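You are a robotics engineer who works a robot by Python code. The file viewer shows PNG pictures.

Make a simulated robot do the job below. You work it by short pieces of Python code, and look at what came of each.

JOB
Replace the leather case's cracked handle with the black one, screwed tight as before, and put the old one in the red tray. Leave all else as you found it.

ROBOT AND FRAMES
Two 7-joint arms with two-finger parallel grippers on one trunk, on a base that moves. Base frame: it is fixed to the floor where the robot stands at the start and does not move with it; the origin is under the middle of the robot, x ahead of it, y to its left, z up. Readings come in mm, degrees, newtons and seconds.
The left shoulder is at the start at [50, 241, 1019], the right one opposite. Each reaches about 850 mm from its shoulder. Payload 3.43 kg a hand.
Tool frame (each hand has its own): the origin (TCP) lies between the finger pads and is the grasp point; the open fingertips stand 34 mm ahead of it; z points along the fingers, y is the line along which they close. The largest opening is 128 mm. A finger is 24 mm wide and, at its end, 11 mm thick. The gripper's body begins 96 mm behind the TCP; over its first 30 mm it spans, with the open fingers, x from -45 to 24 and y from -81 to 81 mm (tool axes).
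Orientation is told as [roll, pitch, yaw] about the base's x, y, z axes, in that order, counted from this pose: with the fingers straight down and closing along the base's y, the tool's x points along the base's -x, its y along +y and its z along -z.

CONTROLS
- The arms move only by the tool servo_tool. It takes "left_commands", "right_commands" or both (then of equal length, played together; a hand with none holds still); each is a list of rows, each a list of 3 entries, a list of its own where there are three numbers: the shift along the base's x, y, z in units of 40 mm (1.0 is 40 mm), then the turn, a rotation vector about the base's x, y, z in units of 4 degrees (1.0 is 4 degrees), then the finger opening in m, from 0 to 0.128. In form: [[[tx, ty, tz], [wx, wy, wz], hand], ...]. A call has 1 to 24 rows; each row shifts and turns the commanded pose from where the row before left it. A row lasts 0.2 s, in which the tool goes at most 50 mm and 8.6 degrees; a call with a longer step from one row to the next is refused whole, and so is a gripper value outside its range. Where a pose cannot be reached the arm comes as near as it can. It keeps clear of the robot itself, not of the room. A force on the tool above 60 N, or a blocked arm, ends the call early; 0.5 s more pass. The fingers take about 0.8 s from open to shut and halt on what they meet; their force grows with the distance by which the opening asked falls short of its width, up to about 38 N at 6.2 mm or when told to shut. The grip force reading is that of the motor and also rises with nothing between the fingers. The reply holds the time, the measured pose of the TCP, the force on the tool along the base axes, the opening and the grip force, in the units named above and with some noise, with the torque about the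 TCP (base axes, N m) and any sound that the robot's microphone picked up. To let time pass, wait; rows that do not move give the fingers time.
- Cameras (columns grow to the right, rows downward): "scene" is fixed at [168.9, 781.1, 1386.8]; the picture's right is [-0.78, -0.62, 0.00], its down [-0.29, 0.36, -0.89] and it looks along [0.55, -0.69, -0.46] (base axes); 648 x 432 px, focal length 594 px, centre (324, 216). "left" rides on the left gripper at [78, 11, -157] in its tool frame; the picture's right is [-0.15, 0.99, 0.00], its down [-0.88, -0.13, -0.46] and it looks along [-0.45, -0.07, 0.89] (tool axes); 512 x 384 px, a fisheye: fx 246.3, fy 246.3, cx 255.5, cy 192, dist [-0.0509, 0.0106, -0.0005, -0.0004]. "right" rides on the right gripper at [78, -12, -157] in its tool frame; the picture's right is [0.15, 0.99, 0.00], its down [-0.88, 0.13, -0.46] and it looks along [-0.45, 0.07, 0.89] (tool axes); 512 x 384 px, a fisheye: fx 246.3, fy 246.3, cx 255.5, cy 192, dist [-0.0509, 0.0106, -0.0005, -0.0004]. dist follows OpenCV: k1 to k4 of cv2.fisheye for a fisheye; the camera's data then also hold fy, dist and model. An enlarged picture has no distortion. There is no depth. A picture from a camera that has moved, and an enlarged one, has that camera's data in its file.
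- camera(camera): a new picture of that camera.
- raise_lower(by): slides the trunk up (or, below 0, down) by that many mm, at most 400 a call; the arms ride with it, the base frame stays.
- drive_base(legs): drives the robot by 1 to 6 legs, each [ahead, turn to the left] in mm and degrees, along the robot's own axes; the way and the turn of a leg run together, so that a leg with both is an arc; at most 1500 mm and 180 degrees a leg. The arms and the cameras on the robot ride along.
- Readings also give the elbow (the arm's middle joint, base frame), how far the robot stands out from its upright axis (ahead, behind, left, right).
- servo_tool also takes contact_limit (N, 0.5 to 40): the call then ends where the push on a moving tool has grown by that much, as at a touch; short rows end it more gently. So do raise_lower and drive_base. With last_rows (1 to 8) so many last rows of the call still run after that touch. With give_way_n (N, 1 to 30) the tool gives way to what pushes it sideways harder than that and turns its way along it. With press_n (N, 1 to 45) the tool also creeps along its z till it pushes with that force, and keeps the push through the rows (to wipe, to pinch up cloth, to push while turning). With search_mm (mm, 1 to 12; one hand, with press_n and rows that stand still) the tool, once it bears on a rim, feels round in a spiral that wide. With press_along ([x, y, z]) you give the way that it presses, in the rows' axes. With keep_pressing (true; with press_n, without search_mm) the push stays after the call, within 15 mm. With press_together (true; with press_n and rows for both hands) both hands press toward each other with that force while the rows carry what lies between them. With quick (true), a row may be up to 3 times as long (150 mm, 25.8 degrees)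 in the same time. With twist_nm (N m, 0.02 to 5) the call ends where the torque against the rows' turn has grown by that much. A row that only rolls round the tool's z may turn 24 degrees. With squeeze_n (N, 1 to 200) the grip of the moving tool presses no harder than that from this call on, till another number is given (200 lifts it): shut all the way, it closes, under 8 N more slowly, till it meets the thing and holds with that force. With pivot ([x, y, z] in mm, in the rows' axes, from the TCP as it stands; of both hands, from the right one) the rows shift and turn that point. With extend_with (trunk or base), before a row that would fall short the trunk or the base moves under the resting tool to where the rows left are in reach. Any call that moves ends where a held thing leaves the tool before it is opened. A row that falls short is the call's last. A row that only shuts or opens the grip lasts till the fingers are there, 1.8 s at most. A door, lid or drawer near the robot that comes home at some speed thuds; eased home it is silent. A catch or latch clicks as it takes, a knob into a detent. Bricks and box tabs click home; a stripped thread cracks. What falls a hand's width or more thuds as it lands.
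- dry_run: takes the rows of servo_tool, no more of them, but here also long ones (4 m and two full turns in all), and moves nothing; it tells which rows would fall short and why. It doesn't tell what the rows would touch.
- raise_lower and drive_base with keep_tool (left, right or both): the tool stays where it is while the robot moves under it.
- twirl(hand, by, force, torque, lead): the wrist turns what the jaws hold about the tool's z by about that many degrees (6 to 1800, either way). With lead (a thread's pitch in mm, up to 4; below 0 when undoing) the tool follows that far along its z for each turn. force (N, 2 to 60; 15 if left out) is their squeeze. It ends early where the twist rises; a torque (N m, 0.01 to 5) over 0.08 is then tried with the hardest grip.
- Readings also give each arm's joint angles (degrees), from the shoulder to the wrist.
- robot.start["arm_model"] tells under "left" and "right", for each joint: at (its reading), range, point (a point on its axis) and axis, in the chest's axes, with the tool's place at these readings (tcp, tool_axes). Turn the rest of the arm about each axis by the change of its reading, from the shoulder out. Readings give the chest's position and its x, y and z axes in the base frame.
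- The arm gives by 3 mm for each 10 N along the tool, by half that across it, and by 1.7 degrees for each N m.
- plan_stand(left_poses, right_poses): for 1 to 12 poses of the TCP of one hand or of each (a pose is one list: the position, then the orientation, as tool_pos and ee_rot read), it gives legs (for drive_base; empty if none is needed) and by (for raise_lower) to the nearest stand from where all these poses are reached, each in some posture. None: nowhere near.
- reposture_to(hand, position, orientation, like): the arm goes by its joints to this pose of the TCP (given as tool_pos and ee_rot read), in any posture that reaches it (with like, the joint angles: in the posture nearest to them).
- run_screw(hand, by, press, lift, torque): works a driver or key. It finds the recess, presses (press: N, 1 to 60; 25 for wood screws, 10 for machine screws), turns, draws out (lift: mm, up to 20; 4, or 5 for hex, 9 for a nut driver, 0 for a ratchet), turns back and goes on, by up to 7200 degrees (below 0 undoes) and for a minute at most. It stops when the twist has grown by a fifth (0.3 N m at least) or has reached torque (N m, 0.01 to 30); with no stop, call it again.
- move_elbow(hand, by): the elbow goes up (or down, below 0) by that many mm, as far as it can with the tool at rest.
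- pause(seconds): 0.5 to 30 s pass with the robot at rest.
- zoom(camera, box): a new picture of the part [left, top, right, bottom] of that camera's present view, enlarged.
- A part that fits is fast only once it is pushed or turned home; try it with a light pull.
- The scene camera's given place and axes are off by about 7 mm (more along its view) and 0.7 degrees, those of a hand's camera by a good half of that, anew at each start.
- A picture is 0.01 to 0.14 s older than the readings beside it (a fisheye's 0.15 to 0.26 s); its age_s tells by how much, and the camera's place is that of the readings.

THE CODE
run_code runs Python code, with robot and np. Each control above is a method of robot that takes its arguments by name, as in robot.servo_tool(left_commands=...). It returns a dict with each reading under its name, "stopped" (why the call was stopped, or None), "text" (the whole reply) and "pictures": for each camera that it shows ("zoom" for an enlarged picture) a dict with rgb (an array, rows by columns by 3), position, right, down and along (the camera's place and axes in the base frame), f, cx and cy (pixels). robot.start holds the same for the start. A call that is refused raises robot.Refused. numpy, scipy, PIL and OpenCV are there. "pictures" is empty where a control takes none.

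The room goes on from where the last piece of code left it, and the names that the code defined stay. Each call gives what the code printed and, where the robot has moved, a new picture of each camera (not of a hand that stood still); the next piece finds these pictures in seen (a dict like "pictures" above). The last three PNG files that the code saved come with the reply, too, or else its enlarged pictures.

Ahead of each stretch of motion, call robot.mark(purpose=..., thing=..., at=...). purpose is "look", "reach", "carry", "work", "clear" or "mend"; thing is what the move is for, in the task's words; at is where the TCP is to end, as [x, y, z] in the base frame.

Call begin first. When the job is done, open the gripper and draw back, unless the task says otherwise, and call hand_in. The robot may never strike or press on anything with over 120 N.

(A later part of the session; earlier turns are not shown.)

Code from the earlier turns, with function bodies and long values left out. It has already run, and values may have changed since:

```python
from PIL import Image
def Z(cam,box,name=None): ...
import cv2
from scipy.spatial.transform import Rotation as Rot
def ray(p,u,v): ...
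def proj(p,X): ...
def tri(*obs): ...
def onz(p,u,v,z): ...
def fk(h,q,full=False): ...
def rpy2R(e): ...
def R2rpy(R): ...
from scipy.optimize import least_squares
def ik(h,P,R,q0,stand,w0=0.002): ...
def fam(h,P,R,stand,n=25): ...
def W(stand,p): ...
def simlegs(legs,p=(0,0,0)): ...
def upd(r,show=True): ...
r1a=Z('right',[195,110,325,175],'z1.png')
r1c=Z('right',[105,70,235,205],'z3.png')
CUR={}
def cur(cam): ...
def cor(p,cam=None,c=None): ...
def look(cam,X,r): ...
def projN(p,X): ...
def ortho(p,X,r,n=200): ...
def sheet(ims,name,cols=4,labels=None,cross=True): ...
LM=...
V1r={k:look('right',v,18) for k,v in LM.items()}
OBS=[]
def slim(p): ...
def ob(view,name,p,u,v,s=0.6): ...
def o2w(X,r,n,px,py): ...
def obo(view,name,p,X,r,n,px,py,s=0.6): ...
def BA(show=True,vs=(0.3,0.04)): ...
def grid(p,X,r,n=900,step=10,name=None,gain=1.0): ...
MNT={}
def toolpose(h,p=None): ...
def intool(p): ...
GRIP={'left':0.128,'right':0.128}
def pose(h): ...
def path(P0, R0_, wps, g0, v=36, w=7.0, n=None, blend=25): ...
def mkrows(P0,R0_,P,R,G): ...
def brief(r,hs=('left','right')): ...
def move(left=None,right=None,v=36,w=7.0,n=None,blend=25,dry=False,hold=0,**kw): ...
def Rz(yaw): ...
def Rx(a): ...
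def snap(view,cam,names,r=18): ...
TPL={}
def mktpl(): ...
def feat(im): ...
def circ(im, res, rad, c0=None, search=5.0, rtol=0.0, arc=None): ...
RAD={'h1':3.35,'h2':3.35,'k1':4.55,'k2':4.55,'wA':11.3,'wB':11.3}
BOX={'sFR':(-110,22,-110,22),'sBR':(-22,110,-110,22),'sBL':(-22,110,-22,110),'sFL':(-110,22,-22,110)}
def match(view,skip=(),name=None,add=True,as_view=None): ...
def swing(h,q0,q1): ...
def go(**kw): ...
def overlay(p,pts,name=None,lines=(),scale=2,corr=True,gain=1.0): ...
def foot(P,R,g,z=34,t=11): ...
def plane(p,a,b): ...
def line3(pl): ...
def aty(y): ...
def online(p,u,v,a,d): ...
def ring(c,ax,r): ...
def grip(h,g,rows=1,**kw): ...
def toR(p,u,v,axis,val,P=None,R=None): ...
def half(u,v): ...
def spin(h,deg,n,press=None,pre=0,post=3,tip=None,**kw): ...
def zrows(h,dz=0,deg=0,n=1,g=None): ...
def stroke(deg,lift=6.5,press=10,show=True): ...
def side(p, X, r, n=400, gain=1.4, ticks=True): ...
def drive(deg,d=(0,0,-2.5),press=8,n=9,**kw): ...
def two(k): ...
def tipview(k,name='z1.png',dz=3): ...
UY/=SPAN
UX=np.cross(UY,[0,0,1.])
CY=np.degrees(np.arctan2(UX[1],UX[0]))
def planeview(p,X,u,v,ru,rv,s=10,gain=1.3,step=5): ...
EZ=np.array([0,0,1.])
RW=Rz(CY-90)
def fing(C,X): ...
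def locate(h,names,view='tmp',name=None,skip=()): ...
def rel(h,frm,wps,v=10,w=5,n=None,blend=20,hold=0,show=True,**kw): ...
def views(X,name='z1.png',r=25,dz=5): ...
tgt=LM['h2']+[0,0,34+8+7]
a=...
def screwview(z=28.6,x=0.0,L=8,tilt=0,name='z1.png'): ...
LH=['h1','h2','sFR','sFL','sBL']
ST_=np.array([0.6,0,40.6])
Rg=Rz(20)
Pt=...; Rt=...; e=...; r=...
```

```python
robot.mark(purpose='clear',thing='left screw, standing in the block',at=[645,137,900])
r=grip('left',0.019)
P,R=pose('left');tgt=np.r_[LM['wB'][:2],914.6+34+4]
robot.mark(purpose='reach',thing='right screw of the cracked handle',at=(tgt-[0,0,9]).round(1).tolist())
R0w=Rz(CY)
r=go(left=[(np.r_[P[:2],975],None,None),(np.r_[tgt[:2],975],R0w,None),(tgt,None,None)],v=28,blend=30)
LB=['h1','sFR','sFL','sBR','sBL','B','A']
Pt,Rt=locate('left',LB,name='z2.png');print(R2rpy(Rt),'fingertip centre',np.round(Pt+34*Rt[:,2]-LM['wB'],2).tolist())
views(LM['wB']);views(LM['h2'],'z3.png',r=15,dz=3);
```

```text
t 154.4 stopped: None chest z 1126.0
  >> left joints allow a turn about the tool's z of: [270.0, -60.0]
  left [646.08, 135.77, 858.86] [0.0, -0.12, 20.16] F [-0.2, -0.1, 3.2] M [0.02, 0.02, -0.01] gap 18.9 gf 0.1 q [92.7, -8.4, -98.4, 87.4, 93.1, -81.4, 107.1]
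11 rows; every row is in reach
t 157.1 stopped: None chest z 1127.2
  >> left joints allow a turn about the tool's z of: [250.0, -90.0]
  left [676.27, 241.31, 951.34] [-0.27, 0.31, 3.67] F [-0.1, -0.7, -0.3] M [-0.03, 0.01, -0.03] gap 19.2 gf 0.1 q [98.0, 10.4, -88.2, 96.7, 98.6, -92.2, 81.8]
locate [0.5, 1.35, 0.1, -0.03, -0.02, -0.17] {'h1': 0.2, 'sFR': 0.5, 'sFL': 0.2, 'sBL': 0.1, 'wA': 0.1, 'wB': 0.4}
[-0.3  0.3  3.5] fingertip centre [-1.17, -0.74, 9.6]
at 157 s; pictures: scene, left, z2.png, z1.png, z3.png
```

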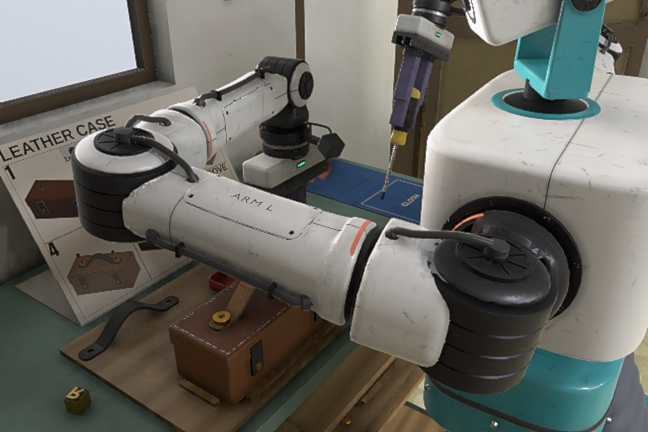

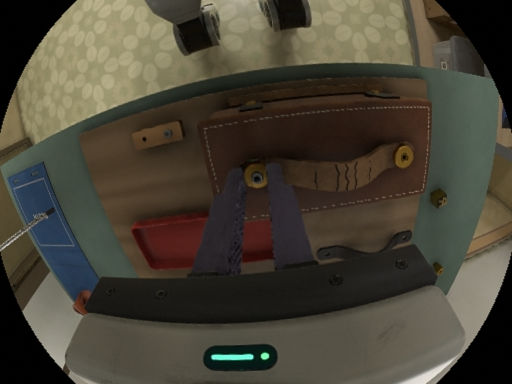

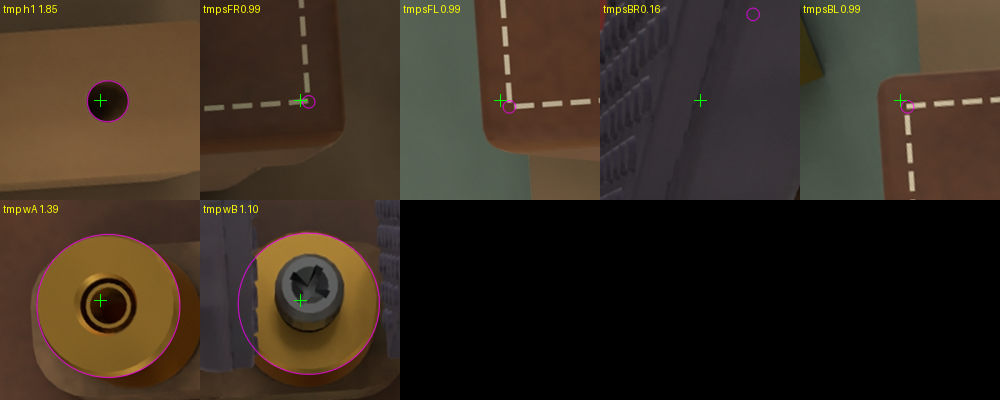

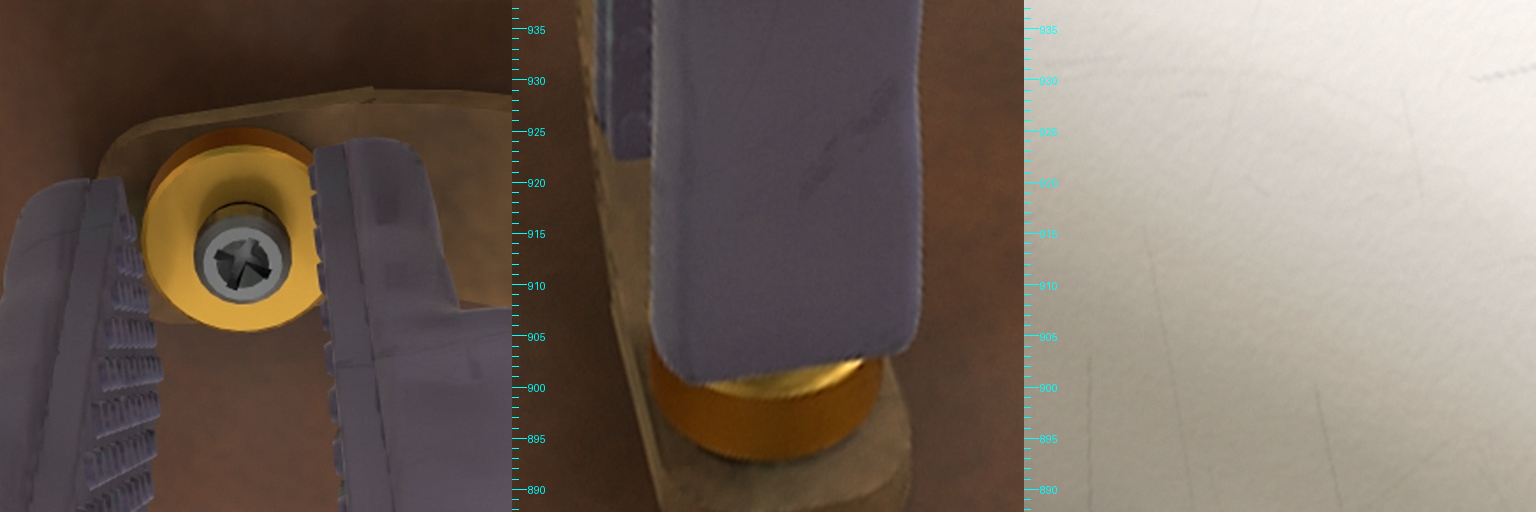

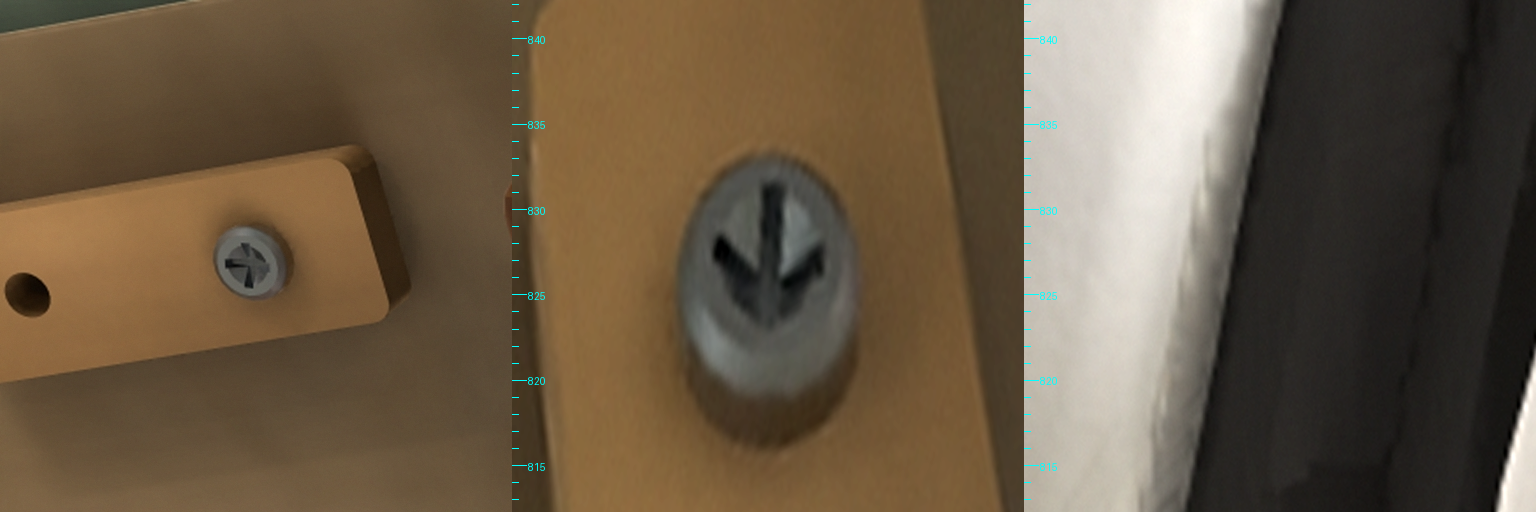

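```python
r=rel('left',(Pt,Rt),[(np.r_[LM['wB'][:2],909.8+34],R0w,0.019)],v=6)
Pt,Rt=locate('left',LB);e=Pt+34*Rt[:,2]-LM['wB'];print(R2rpy(Rt),'fingertip centre',np.round(e,2).tolist())
robot.mark(purpose='work',thing='spin the right screw out',at=[677.8,243.2,949])
d=np.array([0,0,2.0])-e
if np.linalg.norm(d)>0.55:
    r=upd(robot.servo_tool(left_commands=[[(d/40).tolist(),[0,0,0],0.019]]),False)
    Pt,Rt=locate('left',LB);e=Pt+34*Rt[:,2]-LM['wB'];print(R2rpy(Rt),'fingertip centre',np.round(e,2).tolist())
if np.linalg.norm(e[:2])<0.9 and 1.2<e[2]<2.7:
    r=upd(robot.twirl(hand='left',by=-900,force=12,lead=-1.0),False);brief(r,['left'])
    Pt,Rt=locate('left',LB);print(R2rpy(Rt),'fingertip centre',np.round(Pt+34*Rt[:,2]-LM['wB'],2).tolist())
views(LM['wB'],'z2.png');screwview();
```

```text
t 158.0 stopped: None chest z 1127.3
  >> left joints allow a turn about the tool's z of: [250.0, -90.0]
  left [678.79, 243.31, 943.84] [0.18, -0.06, 3.6] F [-0.1, 0.0, 0.3] M [-0.01, 0.0, -0.03] gap 19.2 gf 0.0 q [98.6, 10.4, -89.9, 96.8, 98.5, -90.8, 81.7]
locate [-0.24, 0.36, 1.08, -0.12, -0.05, -0.05] {'h1': 0.5, 'sFR': 0.8, 'sFL': 0.2, 'sBL': 0.0, 'wA': 0.1, 'wB': 0.5}
[ 0.1 -0.1  3.6] fingertip centre [0.83, 0.49, 3.08]
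locate [1.59, 0.67, 1.83, -0.06, -0.06, -0.09] {'h1': 0.4, 'sFR': 0.5, 'sFL': 0.4, 'sBL': 0.1, 'wA': 0.1, 'wB': 0.3}
[ 0.1 -0.1  3.6] fingertip centre [0.92, 0.36, 1.81]
at 159 s; pictures: scene, left, z2.png, z1.png
```

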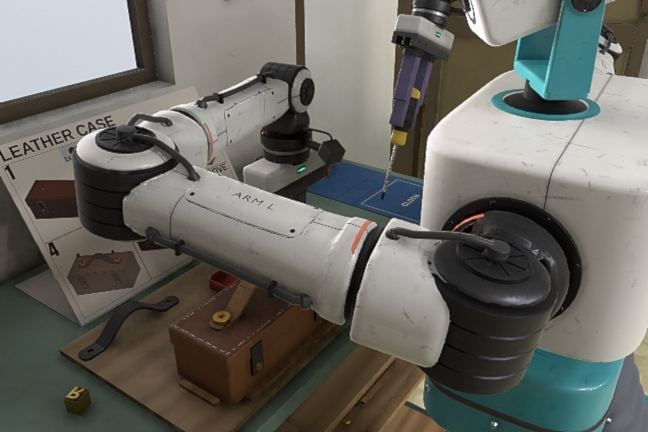

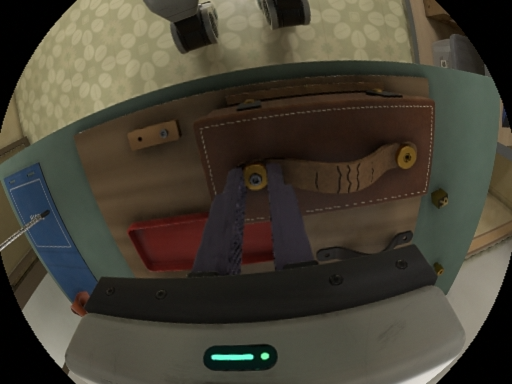

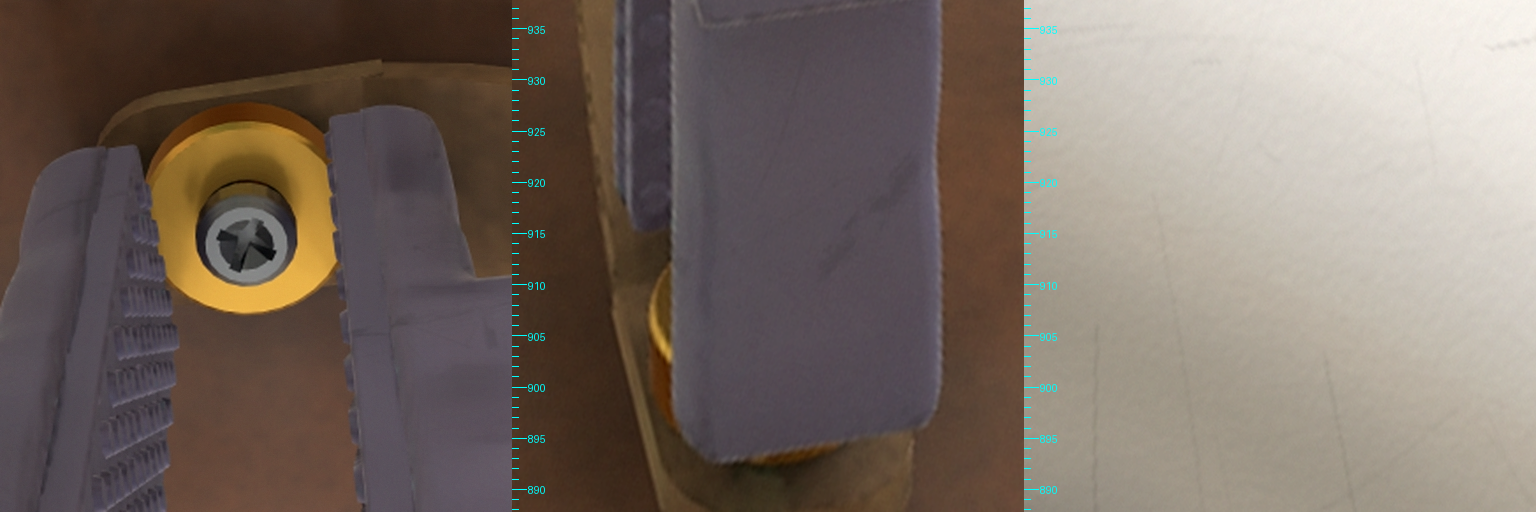

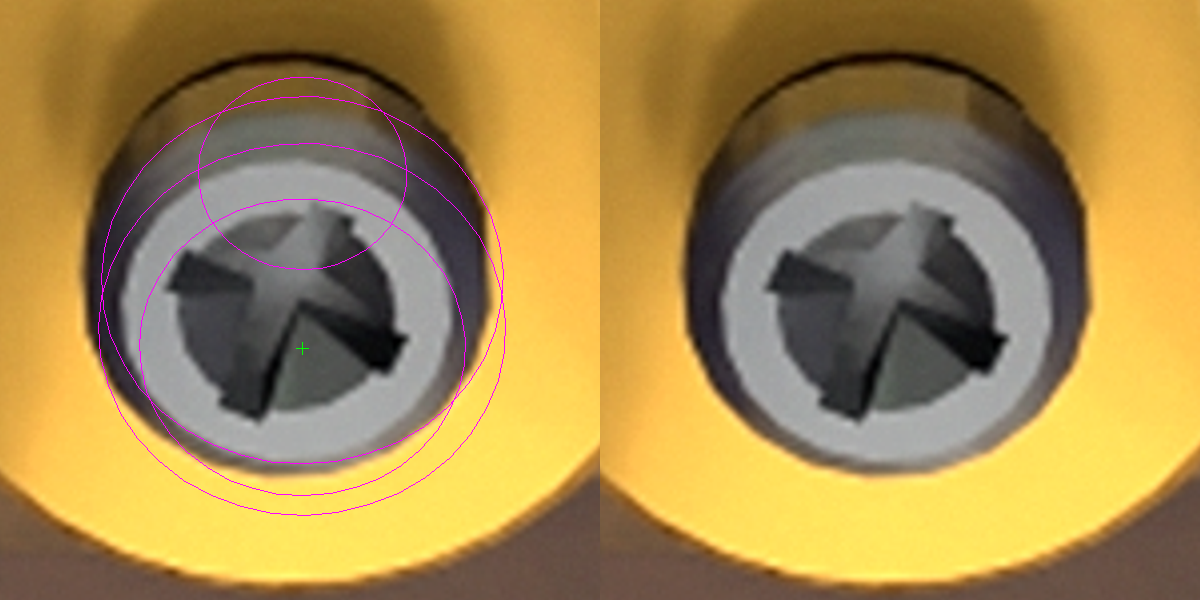

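```python
r=upd(robot.servo_tool(left_commands=[[[-0.6/40,-0.2/40,0],[0,0,0],0.019]]),False)
Pt,Rt=locate('left',LB);e=Pt+34*Rt[:,2]-LM['wB'];print(R2rpy(Rt),'fingertip centre',np.round(e,2).tolist())
r=upd(robot.twirl(hand='left',by=-900,force=12,lead=-1.0),False);brief(r,['left'])
Pt,Rt=locate('left',LB);print(R2rpy(Rt),'fingertip centre',np.round(Pt+34*Rt[:,2]-LM['wB'],2).tolist())
views(LM['wB'],'z2.png');screwview();
```

```text
locate [1.55, 1.64, -1.02, -0.08, -0.05, -0.03] {'h1': 0.4, 'sFR': 0.4, 'sFL': 0.3, 'sBL': 0.2, 'wA': 0.2, 'wB': 0.2}
[ 0.1 -0.2  3.5] fingertip centre [0.11, -0.35, 0.96]
t 176.3 stopped: it has come off its thread and is still held chest z 1127.4
  >> fingers rolled: -430.0
  >> strokes: 3
  >> stopped: it has come off its thread and is still held
  left [679.65, 243.65, 947.34] [0.6, -0.18, 74.12] F [-0.1, -0.5, 0.3] M [0.01, 0.02, -0.01] gap 10.1 gf 9.3 q [89.3, 9.1, -79.2, 95.7, 91.0, -101.2, 152.3]
locate [-0.88, 0.1, 0.42, 0.01, -0.03, -0.05] {'h1': 0.4, 'sFR': 1.0, 'sBR': 0.2, 'wB': 0.4}
[ 0.6 -0.2 74.1] fingertip centre [0.7, 0.73, 5.91]
at 176 s; pictures: scene, left, z2.png, z1.png
```

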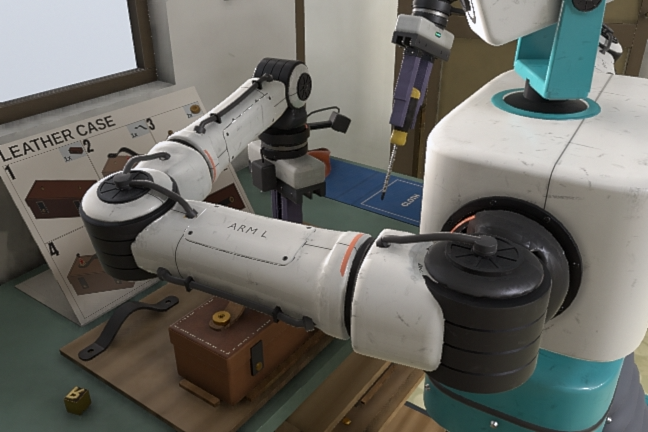

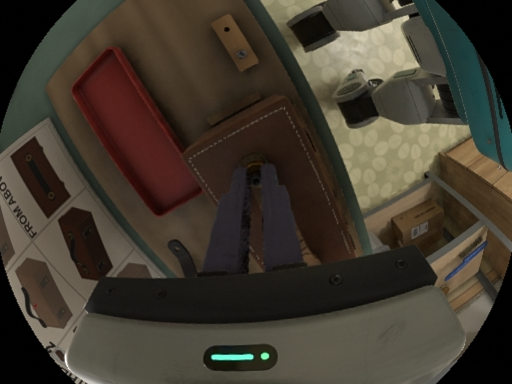

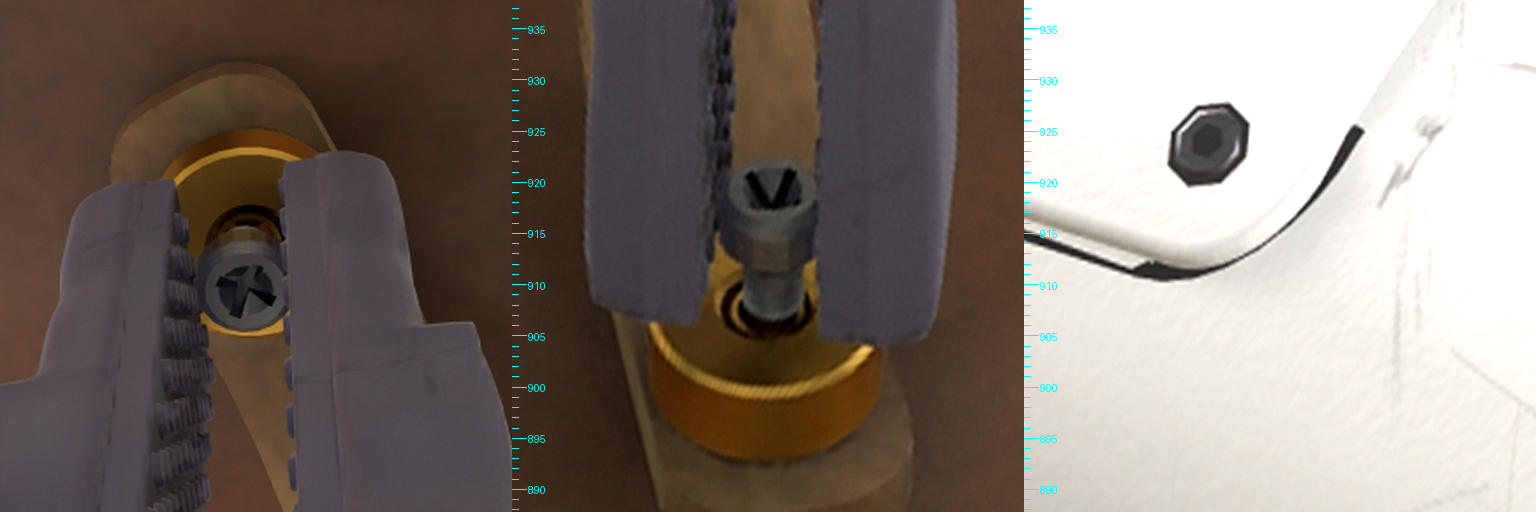

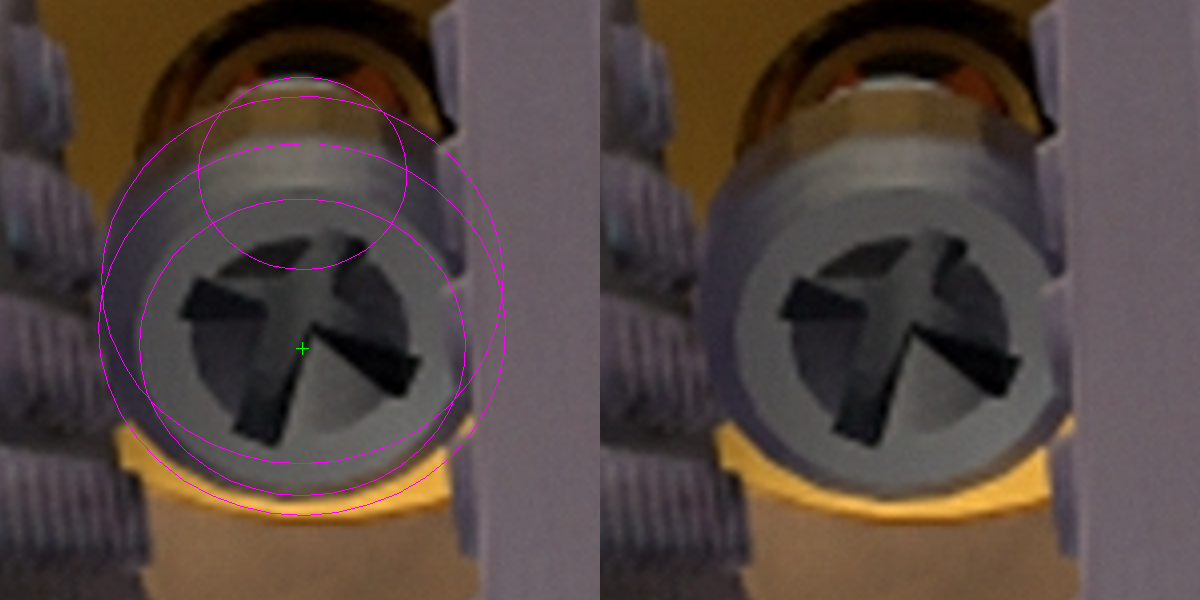

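```python
GRIP['left']=0.0;ST_=np.array([0.4,0,40.0]);Rg=Rz(35)
tgt=LM['h1']+[0,0,5]-Rg@ST_
robot.mark(purpose='carry',thing='right screw to the wooden block',at=(LM['h1']+[0,0,36]).round(1).tolist())
P,R=pose('left')
r=go(left=[(P+[0,0,35],None,None),(np.r_[tgt[:2],P[2]+20],Rg,None),(tgt,None,None)],v=24,w=7,blend=25,squeeze_n=15)
LH=['h1','sFR','sFL','sBL','sBR']
Pt,Rt=locate('left',LH,name='z2.png');e=Pt+Rt@ST_-LM['h1'];print('tip',np.round(e,2).tolist())
screwview(x=0.3);
```

```text
14 rows; every row is in reach
t 179.5 stopped: None chest z 1127.4
  >> left joints allow a turn about the tool's z of: [290.0, -50.0]
  left [646.07, 99.79, 871.24] [-0.12, 0.06, 34.98] F [-0.3, 0.6, -0.3] M [0.0, -0.04, 0.05] gap 10.0 gf 20.7 q [87.7, -14.5, -91.4, 80.0, 88.0, -88.7, 121.0]
locate [1.04, 2.1, 3.47, -0.01, -0.08, 0.08] {'h1': 0.4, 'sFR': 0.3}
tip [-0.3, 0.36, 10.39]
at 180 s; pictures: scene, left, z2.png, z1.png
```

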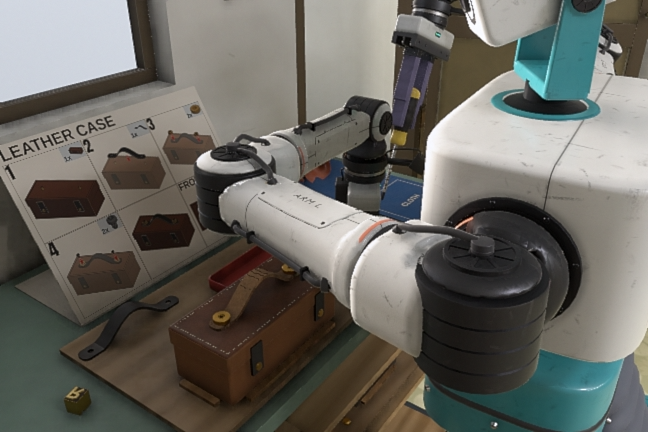

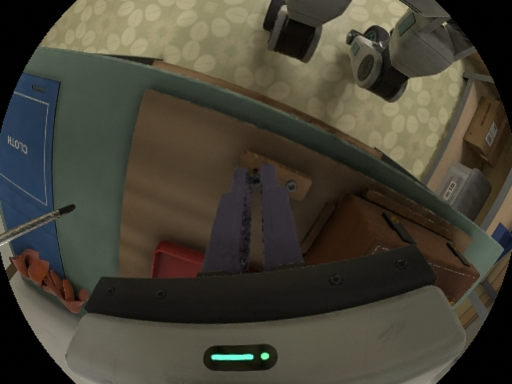

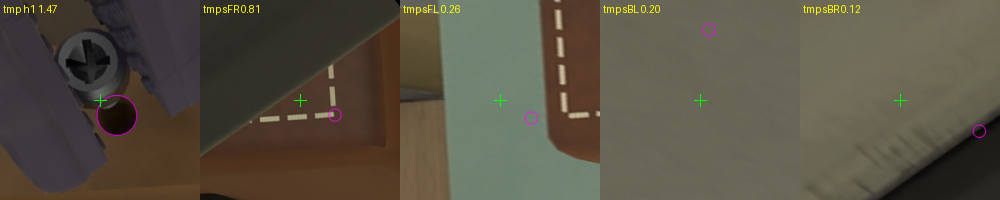

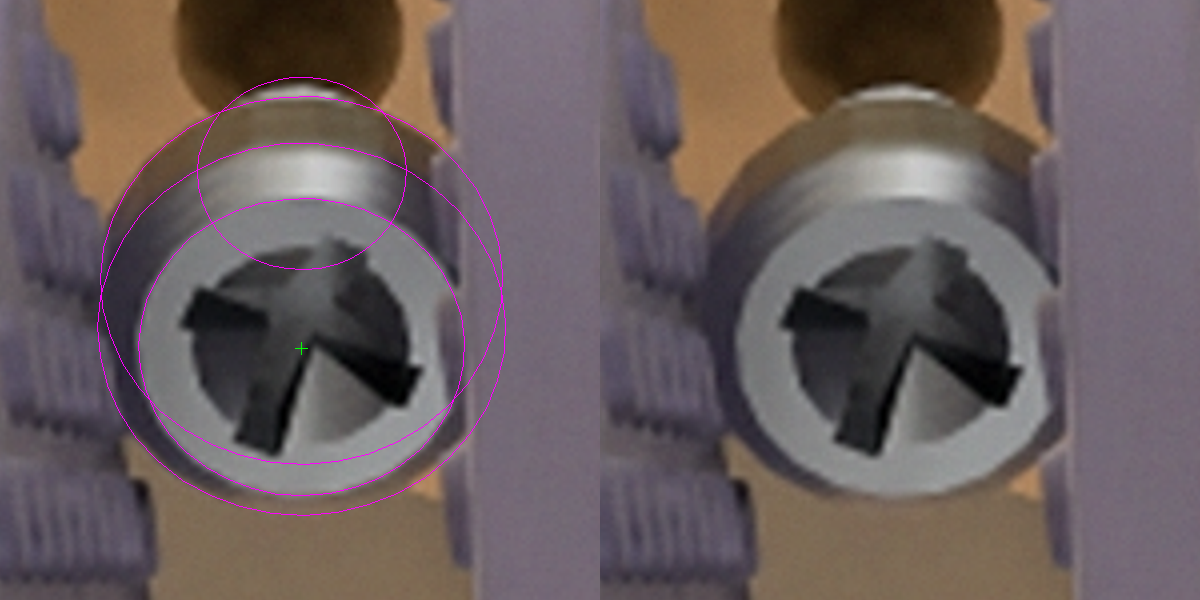

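```python
BOX['bFR']=(-70,40,-70,40)
def find(p,k,X):
    im=ortho(p,X,16,320)
    if k in BOX:
        y0,y1,x0,x1=BOX[k];t=feat(TPL[k])[160+y0:160+y1,160+x0:160+x1];m=cv2.matchTemplate(feat(im),t,cv2.TM_CCOEFF_NORMED);_,sc,_,(x,y)=cv2.minMaxLoc(m);x+=-x0-.5;y+=-y0-.5;ok=sc>.78;rr=1
    else:
        (x,y,rr),sc=circ(im,.1,RAD[k],search=4.2,rtol=.15);ok=sc>.75
    im=im.copy();cv2.circle(im,(int(x*16),int(y*16)),int(rr*160),(255,0,255),1,cv2.LINE_AA,4)
    return ok,o2w(X,16,320,x,y),sc,cv2.resize(im,(200,200),interpolation=cv2.INTER_AREA)
def locate(h,names,name=None,skip=(),show=True):
    P,R=pose(h);pc=cor(CUR[h]);C=pc['position'];x=np.zeros(6);names=[{'A':'wA','B':'wB'}.get(k,k) for k in names if k not in skip];pics={};F={}
    for k in names:
        uv=proj(pc,LM[k])
        if 4<uv[0]<508 and 4<uv[1]<330 and (LM[k]-C)@pc['along']>0: pics[k]=look(h,LM[k],20)
    for it in range(2):
        for k,p in pics.items():
            if k in F and F[k][0]: continue
            Rr=Rot.from_rotvec(np.radians(x[3:]));d=Rr.inv().apply(LM[k]-(P+x[:3]+Rr.apply(C-P)));F[k]=find(p,k,C+d*(LM[k][2]-C[2])/d[2])
        ks=[k for k in F if F[k][0]];X=np.array([LM[k] for k in ks]);D=np.array([F[k][1] for k in ks])-C;D/=np.linalg.norm(D,axis=1)[:,None]
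        def f(x):
            Rr=Rot.from_rotvec(np.radians(x[3:]));c=P+x[:3]+Rr.apply(C-P);d=X-c;d/=np.linalg.norm(d,axis=1)[:,None]
            return np.r_[(d-Rr.apply(D)).ravel()*1000/.5,x[:3]/1.2,x[3:]/.1]
        s=least_squares(f,x,loss='soft_l1',f_scale=2);x=s.x
    if show:print('locate',np.round(x,2).tolist(),{k:round(float(e),1) for k,e in zip(ks,np.linalg.norm(s.fun[:-6].reshape(-1,3),axis=1)*.5)})
    if name:sheet([F[k][3] for k in F],name,6,['%s %.2f'%(k,F[k][2]) for k in F])
    return P+x[:3],Rot.from_rotvec(np.radians(x[3:])).as_matrix()@R
def at(p,P,R):
    q=dict(p);h=p['cam'];q['position']=P+R@MNT[h][0];q['right'],q['down'],q['along']=(R@MNT[h][1]).T;return q
LH=['h1','sFR','sFL','sBL','sBR','bFR']
Pt,Rt=locate('left',LH,name='z2.png');e=Pt+Rt@ST_-LM['h1'];print('tip',np.round(e,2).tolist())
a=at(look('left',LM['h2']+[0,0,4],14),Pt,Rt)
Pr,Rr_=locate('right',['sFL','sBL','sFR','sBR','k1','k2','bFR']);b=at(look('right',LM['h2']+[0,0,4],14),Pr,Rr_)
sheet([ortho(p,LM['h2']+[0,0,4.3],10,400) for p in(a,b)],'z1.png',2)
```

```text
locate [1.13, 2.18, 3.4, -0.06, -0.1, -0.0] {'h1': 0.3, 'sFR': 1.0, 'sFL': 1.4, 'bFR': 0.8}
tip [-0.2, 0.4, 10.33]
locate [-0.07, 0.28, 0.23, 0.02, -0.0, 0.01] {'k1': 0.0, 'k2': 0.1}
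at 180 s; pictures: z2.png, z1.png
```

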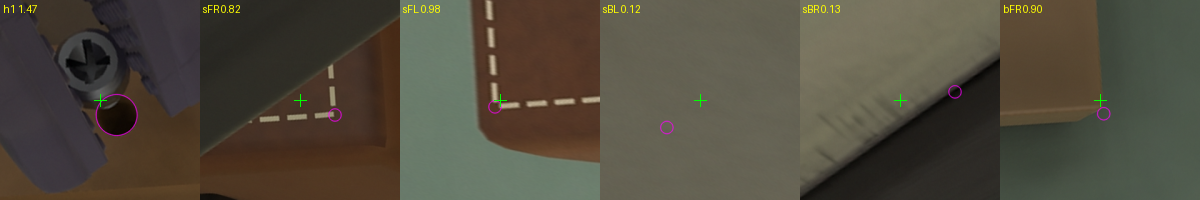

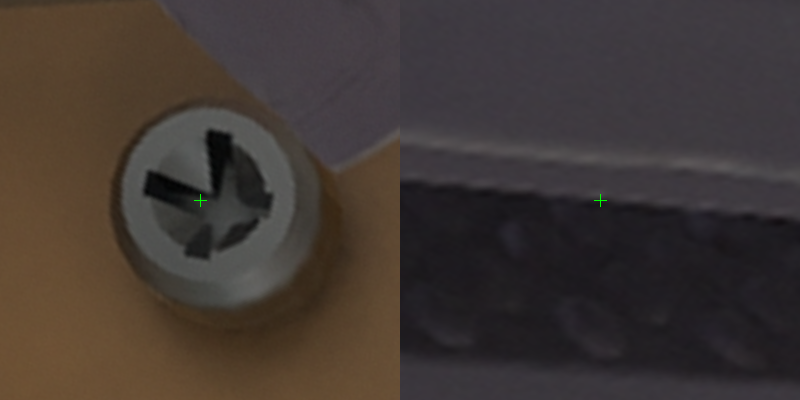

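```python
r=rel('left',(Pt,Rt),[(LM['h1']+[0,0,2]-Rt@ST_,Rt,None)],v=6,contact_limit=4)
Pt,Rt=locate('left',LH,skip=('h1',));e=Pt+Rt@ST_-LM['h1'];print('tip',np.round(e,2).tolist())
if np.linalg.norm(e[:2])<1.2 and not r['stopped']:
    rows=[[[-e[0]/40,-e[1]/40,-1/40],[0,0,0],0.0]]+zrows('left',-(e[2]-1+4.0),0,3)
    r=upd(robot.servo_tool(left_commands=rows,contact_limit=4),False);brief(r,['left'])
    Pt,Rt=locate('left',LH,skip=('h1',));e=Pt+Rt@ST_-LM['h1'];print('tip',np.round(e,2).tolist())
screwview(x=0.3);
```

```text
t 180.5 stopped: None chest z 1127.4
  >> left joints allow a turn about the tool's z of: [290.0, -50.0]
  left [647.3, 99.42, 862.82] [-0.11, 0.08, 35.02] F [0.0, 0.0, 0.8] M [0.01, -0.02, -0.02] gap 10.0 gf 20.8 q [86.8, -14.6, -92.2, 79.5, 87.2, -87.9, 120.8]
locate [0.08, 1.68, 0.15, 0.04, -0.0, 0.0] {'sFL': 0.0, 'bFR': 0.1}
tip [-0.1, -0.4, -1.35]
t 181.5 stopped: None chest z 1127.4
  >> left joints allow a turn about the tool's z of: [290.0, -50.0]
  left [647.07, 100.96, 860.24] [-0.07, 0.06, 35.04] F [0.2, 0.1, 0.5] M [-0.04, -0.03, 0.02] gap 10.0 gf 21.2 q [86.4, -14.5, -92.5, 79.7, 86.9, -87.7, 120.9]
locate [0.78, 0.32, -0.11, 0.01, 0.0, -0.02] {'sFL': 0.0, 'bFR': 0.0}
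tip [0.37, -0.21, -4.19]
at 182 s; pictures: scene, left, z1.png
```

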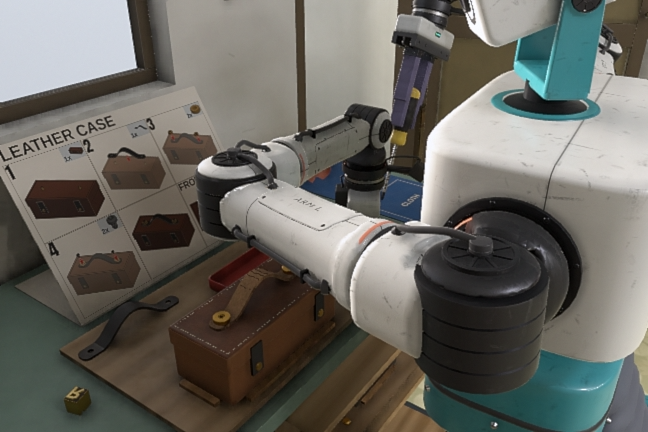

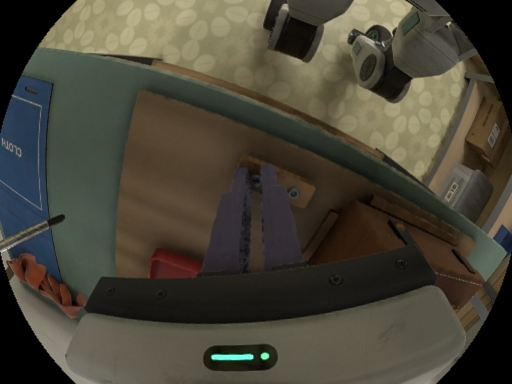

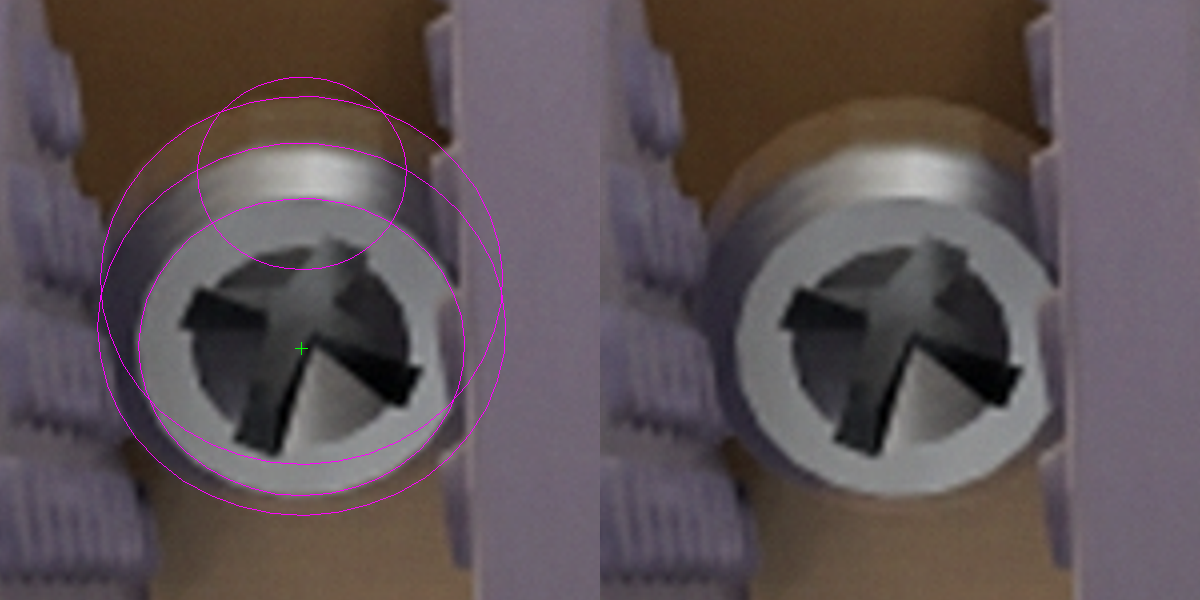

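```python
robot.mark(purpose='clear',thing='right screw, standing in the block',at=[647,101,900])
r=grip('left',0.019)
P,R=pose('left');tgt=np.r_[LM['wB'][:2],908.2+34+5]
robot.mark(purpose='reach',thing='right brass washer',at=(tgt-[0,0,10]).round(1).tolist())
r=go(left=[(np.r_[P[:2],900],None,None),(np.r_[P[:2]+[3,10],975],Rz(10),0.025),(np.r_[tgt[:2],975],RW,0.032),(tgt,None,None)],v=28,blend=30,hold=2)
LC=['sFR','sFL','sBR','sBL','k1','k2']
Pt,Rt=locate('left',LC+['A','B'],name='z2.png');print(R2rpy(Rt),'fingertip centre',np.round(Pt+34*Rt[:,2]-LM['wB'],2).tolist())
views(LM['wB']);views((LM['h2']+LM['h1'])/2,'z3.png',r=35,dz=3);
```

```text
t 182.3 stopped: None chest z 1127.4
  >> left joints allow a turn about the tool's z of: [290.0, -50.0]
  left [648.27, 99.26, 859.85] [-0.16, 0.14, 34.98] F [-0.8, 0.2, -0.9] M [-0.04, 0.0, -0.01] gap 18.9 gf 0.1 q [86.4, -14.7, -92.5, 79.4, 86.9, -87.7, 120.8]
22 rows; every row is in reach
t 187.2 stopped: None chest z 1127.6
  >> left joints allow a turn about the tool's z of: [160.0, -180.0]
  left [678.26, 246.2, 948.28] [0.26, -0.24, -86.25] F [0.5, -0.2, 0.3] M [-0.02, 0.01, 0.02] gap 32.7 gf 0.1 q [91.0, 10.6, -81.0, 97.8, 92.0, -98.7, -7.3]
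locate [-1.39, -0.03, 0.02, 0.05, 0.04, -0.06] {'k2': 0.6, 'wA': 0.6, 'wB': 0.7}
[  0.2  -0.2 -86.3] fingertip centre [-0.77, 2.85, 6.45]
at 187 s; pictures: scene, left, z2.png, z1.png, z3.png
```

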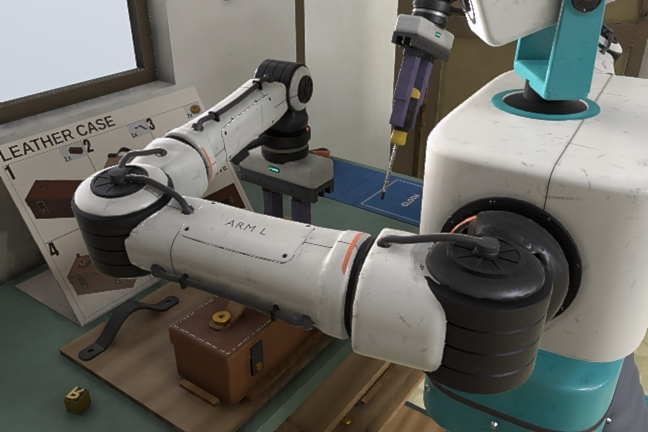

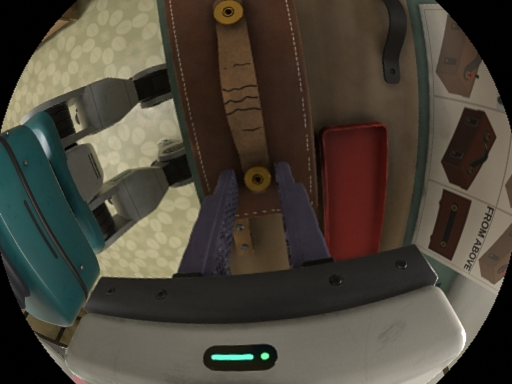

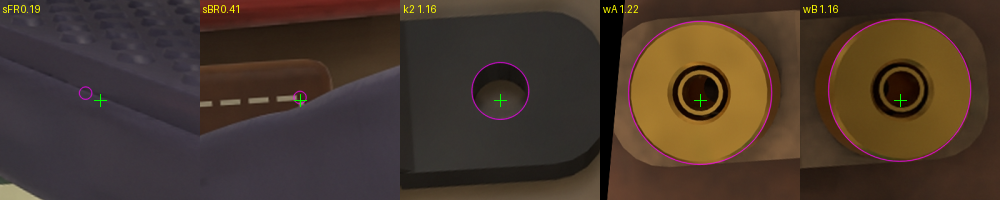

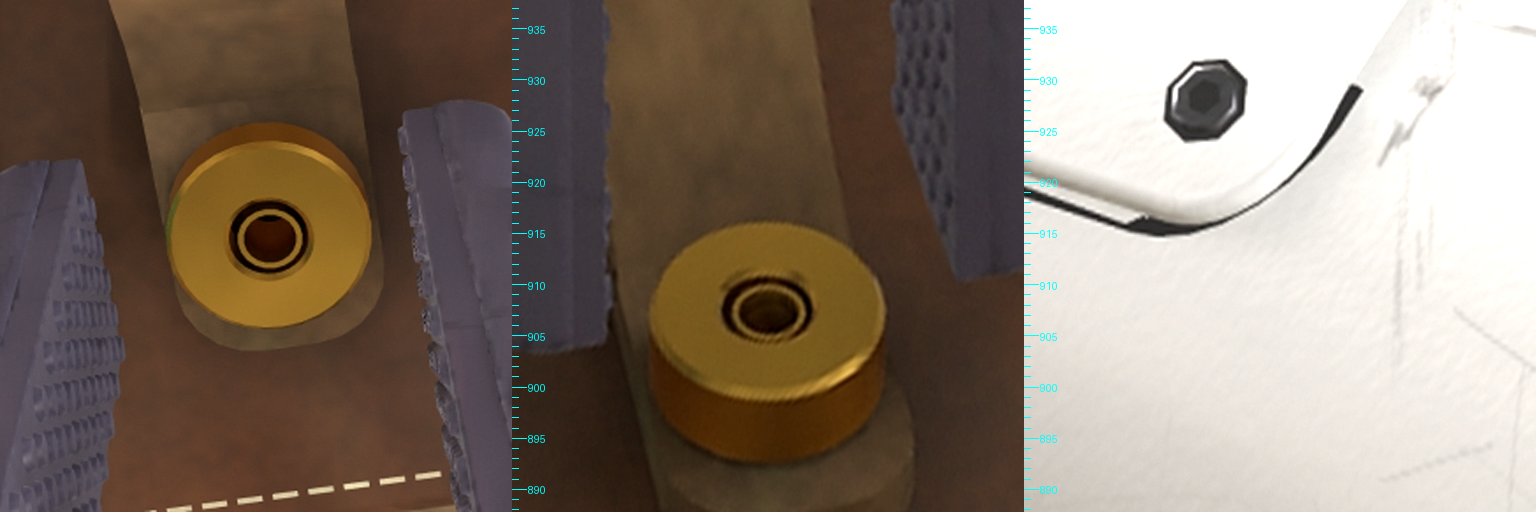

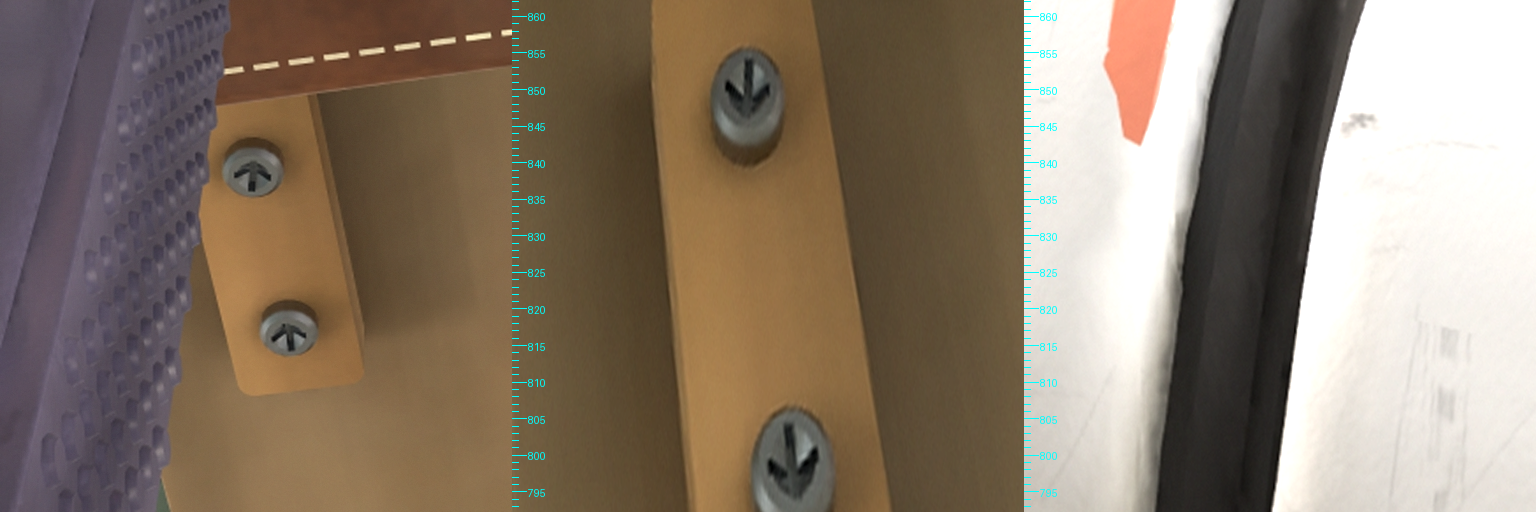

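```python
ZL=np.mean([LM[k][2] for k in('sFR','sFL','sBR','sBL')])
def dashes(p,X,r,res=0.15):
    n=int(2*r/res);X=np.r_[X[:2],ZL];im=ortho(p,X,r,n).astype(np.float32);g=im[...,1]
    bg=cv2.morphologyEx(g,cv2.MORPH_OPEN,np.ones((15,15),np.uint8));m=((g>bg*1.75+4)&(bg>6)).astype(np.uint8)
    N,lab,st,cen=cv2.connectedComponentsWithStats(m);out=[];rs=2*r/n
    for i in range(1,N):
        w,h=st[i,2]*rs,st[i,3]*rs
        if 3.0<max(w,h)<5.0 and .45<min(w,h)<2.0:
            y0,x0=st[i,1],st[i,0];sl=np.s_[y0:y0+st[i,3],x0:x0+st[i,2]];wt=(g[sl]-bg[sl])*(lab[sl]==i);yy,xx=np.mgrid[sl]
            out.append(np.r_[o2w(X,r,n,(xx*wt).sum()/wt.sum(),(yy*wt).sum()/wt.sum()),max(w,h)])
    return np.array(out).reshape(-1,4)
CC=np.mean([LM[k] for k in('sFR','sFL','sBR','sBL')],0)
src=[];dst=[]
for o in OBS:
    if o[0]=='r1' and o[1][0]=='s':src.append(onz(cor(o[2]),o[3],o[4],ZL)[:2]);dst.append(LM[o[1]][:2])
Hh=cv2.findHomography(np.array(src),np.array(dst))[0]
D=np.vstack([dashes(p,CC,130) for p in(r1a,r1c,V1r['sFL'],V1r['sBL'],V1r['sFR'],V1r['sBR'])]);D2=cv2.perspectiveTransform(D[None,:,:2],Hh)[0]
DASH=[];DDIR=[]
for a_,b_ in(('sFR','sFL'),('sBR','sBL'),('sFR','sBR'),('sFL','sBL')):
    A_,B_=LM[a_][:2],LM[b_][:2];L=np.linalg.norm(B_-A_);u=(B_-A_)/L;nn=np.array([-u[1],u[0]]);t=(D2-A_)@u;s=(D2-A_)@nn;m=(abs(s)<1)&(t>4)&(t<L-4);t=t[m];s=s[m]
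    per=np.arange(4.5,6.5,.002);sc=[abs(np.exp(2j*np.pi*t/p).mean()) for p in per];p0=per[np.argmax(sc)];ph=np.angle(np.exp(2j*np.pi*t/p0).mean())/2/np.pi*p0
    k=np.round((t-ph)/p0);co=np.polyfit(k,t,1);cs=np.polyfit(t,s,1);print(a_,b_,len(t),np.round(co,3).tolist(),round(np.std(t-np.polyval(co,k)),3),round(np.std(s-np.polyval(cs,t)),3),round(s.mean(),2))
    for kk in range(-1,60):
        tt=np.polyval(co,kk)
        if 4<tt<L-4:DASH.append(np.r_[A_+tt*u+np.polyval(cs,tt)*nn,ZL]);DDIR.append(np.r_[u,0])
DASH=np.array(DASH);DDIR=np.array(DDIR);DN=np.cross(DDIR,EZ)
from scipy.spatial import cKDTree
DT=cKDTree(DASH)
def loc(h,extra=(),show=True):
    P,R=pose(h);pc=cor(CUR[h]);C=pc['position'];pts=[]
    for sy in(-85,-28,28,85):
        for sx in(-28,28):
            X=CC+sy*UY+sx*UX;uv=proj(pc,X)
            if -25<uv[0]<537 and -25<uv[1]<300 and (X-C)@pc['along']>0:
                try: pts.append(dashes(look(h,X,42),X,31))
                except Exception as e: pass
    pts=np.vstack(pts);pts=pts[(abs(pts[:,3]-np.median(pts[:,3]))<.45),:3];pts=pts[DT.query(pts)[0]<7]
    ex=[]
    for k in extra:
        uv=proj(pc,LM[k])
        if 4<uv[0]<508 and 4<uv[1]<300:
            ok,Y,_,_=find(look(h,LM[k],20),k,LM[k])
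            if ok:ex.append((k,Y))
    def back(x,Q,z):
        Rr=Rot.from_rotvec(np.radians(x[3:]));c=P+x[:3]+Rr.apply(C-P);d=Rr.apply(Q-C);return c+d*((z-c[2])/d[...,2])[...,None]
    sg=np.linalg.norm(pts-C,axis=1)**2/abs(C[2]-ZL)*0.0009;x=np.zeros(6)
    for al in(0,0,1,1):
        idx=DT.query(back(x,pts,ZL))[1]
        def f(x):
            e=back(x,pts,ZL)-DASH[idx]
            return np.r_[(e*DN[idx]).sum(1)/sg,al*(e*DDIR[idx]).sum(1)/sg/1.5,np.ravel([(back(x,Y,LM[k][2])-LM[k])[:2]/.15 for k,Y in ex]),x[:3]/1.2,x[3:]/.1]
        s=least_squares(f,x,loss='cauchy' if al else 'soft_l1',f_scale=1.5);x=s.x
    e=np.linalg.norm(back(x,pts,ZL)-DASH[idx],axis=1)
    if show:print('loc',np.round(x,2).tolist(),'n',len(pts),'med %.2f'%np.median(e),'bad',int((e>.6).sum()),{k:round(float(np.linalg.norm(back(x,Y,LM[k][2])-LM[k])),2) for k,Y in ex})
    return P+x[:3],Rot.from_rotvec(np.radians(x[3:])).as_matrix()@R
def hole(h,PR,X,rad,search=3,rtol=.15,arc=None,r=16):
    p=at(look(h,X,r+4),*PR);n=int(r*20);im=ortho(p,X,r,n);(x,y,rr),sc=circ(im,.1,rad,search=search,rtol=rtol,arc=arc)
    im=np.clip(im*1.4,0,255).astype(np.uint8);cv2.circle(im,(int(x*16),int(y*16)),int(rr*160),(255,0,255),1,cv2.LINE_AA,4)
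    return o2w(X,r,n,x,y),rr,sc,im
Pt,Rt=loc('left',['k2']);print(R2rpy(Rt),'fingertip centre',np.round(Pt+34*Rt[:,2]-LM['wB'],2).tolist())
ims=[]
for k in('wA','wB'):
    for rad in(11.4,3.6):
        Y,rr,sc,im=hole('left',(Pt,Rt),LM[k]+[0,0,0 if rad>5 else -.3],rad,search=1);ims.append(im);print(k,np.round(Y-LM[k],2).tolist(),rr,sc)
sheet(ims,'z1.png')
```

```text
sFR sFL 80 [4.524, 1.523] 0.058 0.03 0.01
sBR sBL 87 [4.523, 2.129] 0.078 0.051 0.05
sFR sBR 39 [4.521, -1.472] 0.057 0.075 -0.04
sFL sBL 38 [4.517, -2.222] 0.057 0.09 -0.04
loc [-1.75, -0.01, -0.34, 0.03, -0.04, -0.2] n 100 med 0.04 bad 1 {'k2': 0.64}
[  0.3  -0.2 -86.4] fingertip centre [-1.08, 2.86, 6.09]
wA [-0.08, -0.08, 0.0] 11.475 1.2348167520313102
wA [-0.05, -0.02, -0.3] 3.6 2.5255864287590217
wB [-0.14, 0.25, 0.0] 11.325000000000001 1.154096623575433
wB [-0.02, -0.26, -0.3] 3.6750000000000003 2.410557728399249
at 187 s; pictures: z1.png
```

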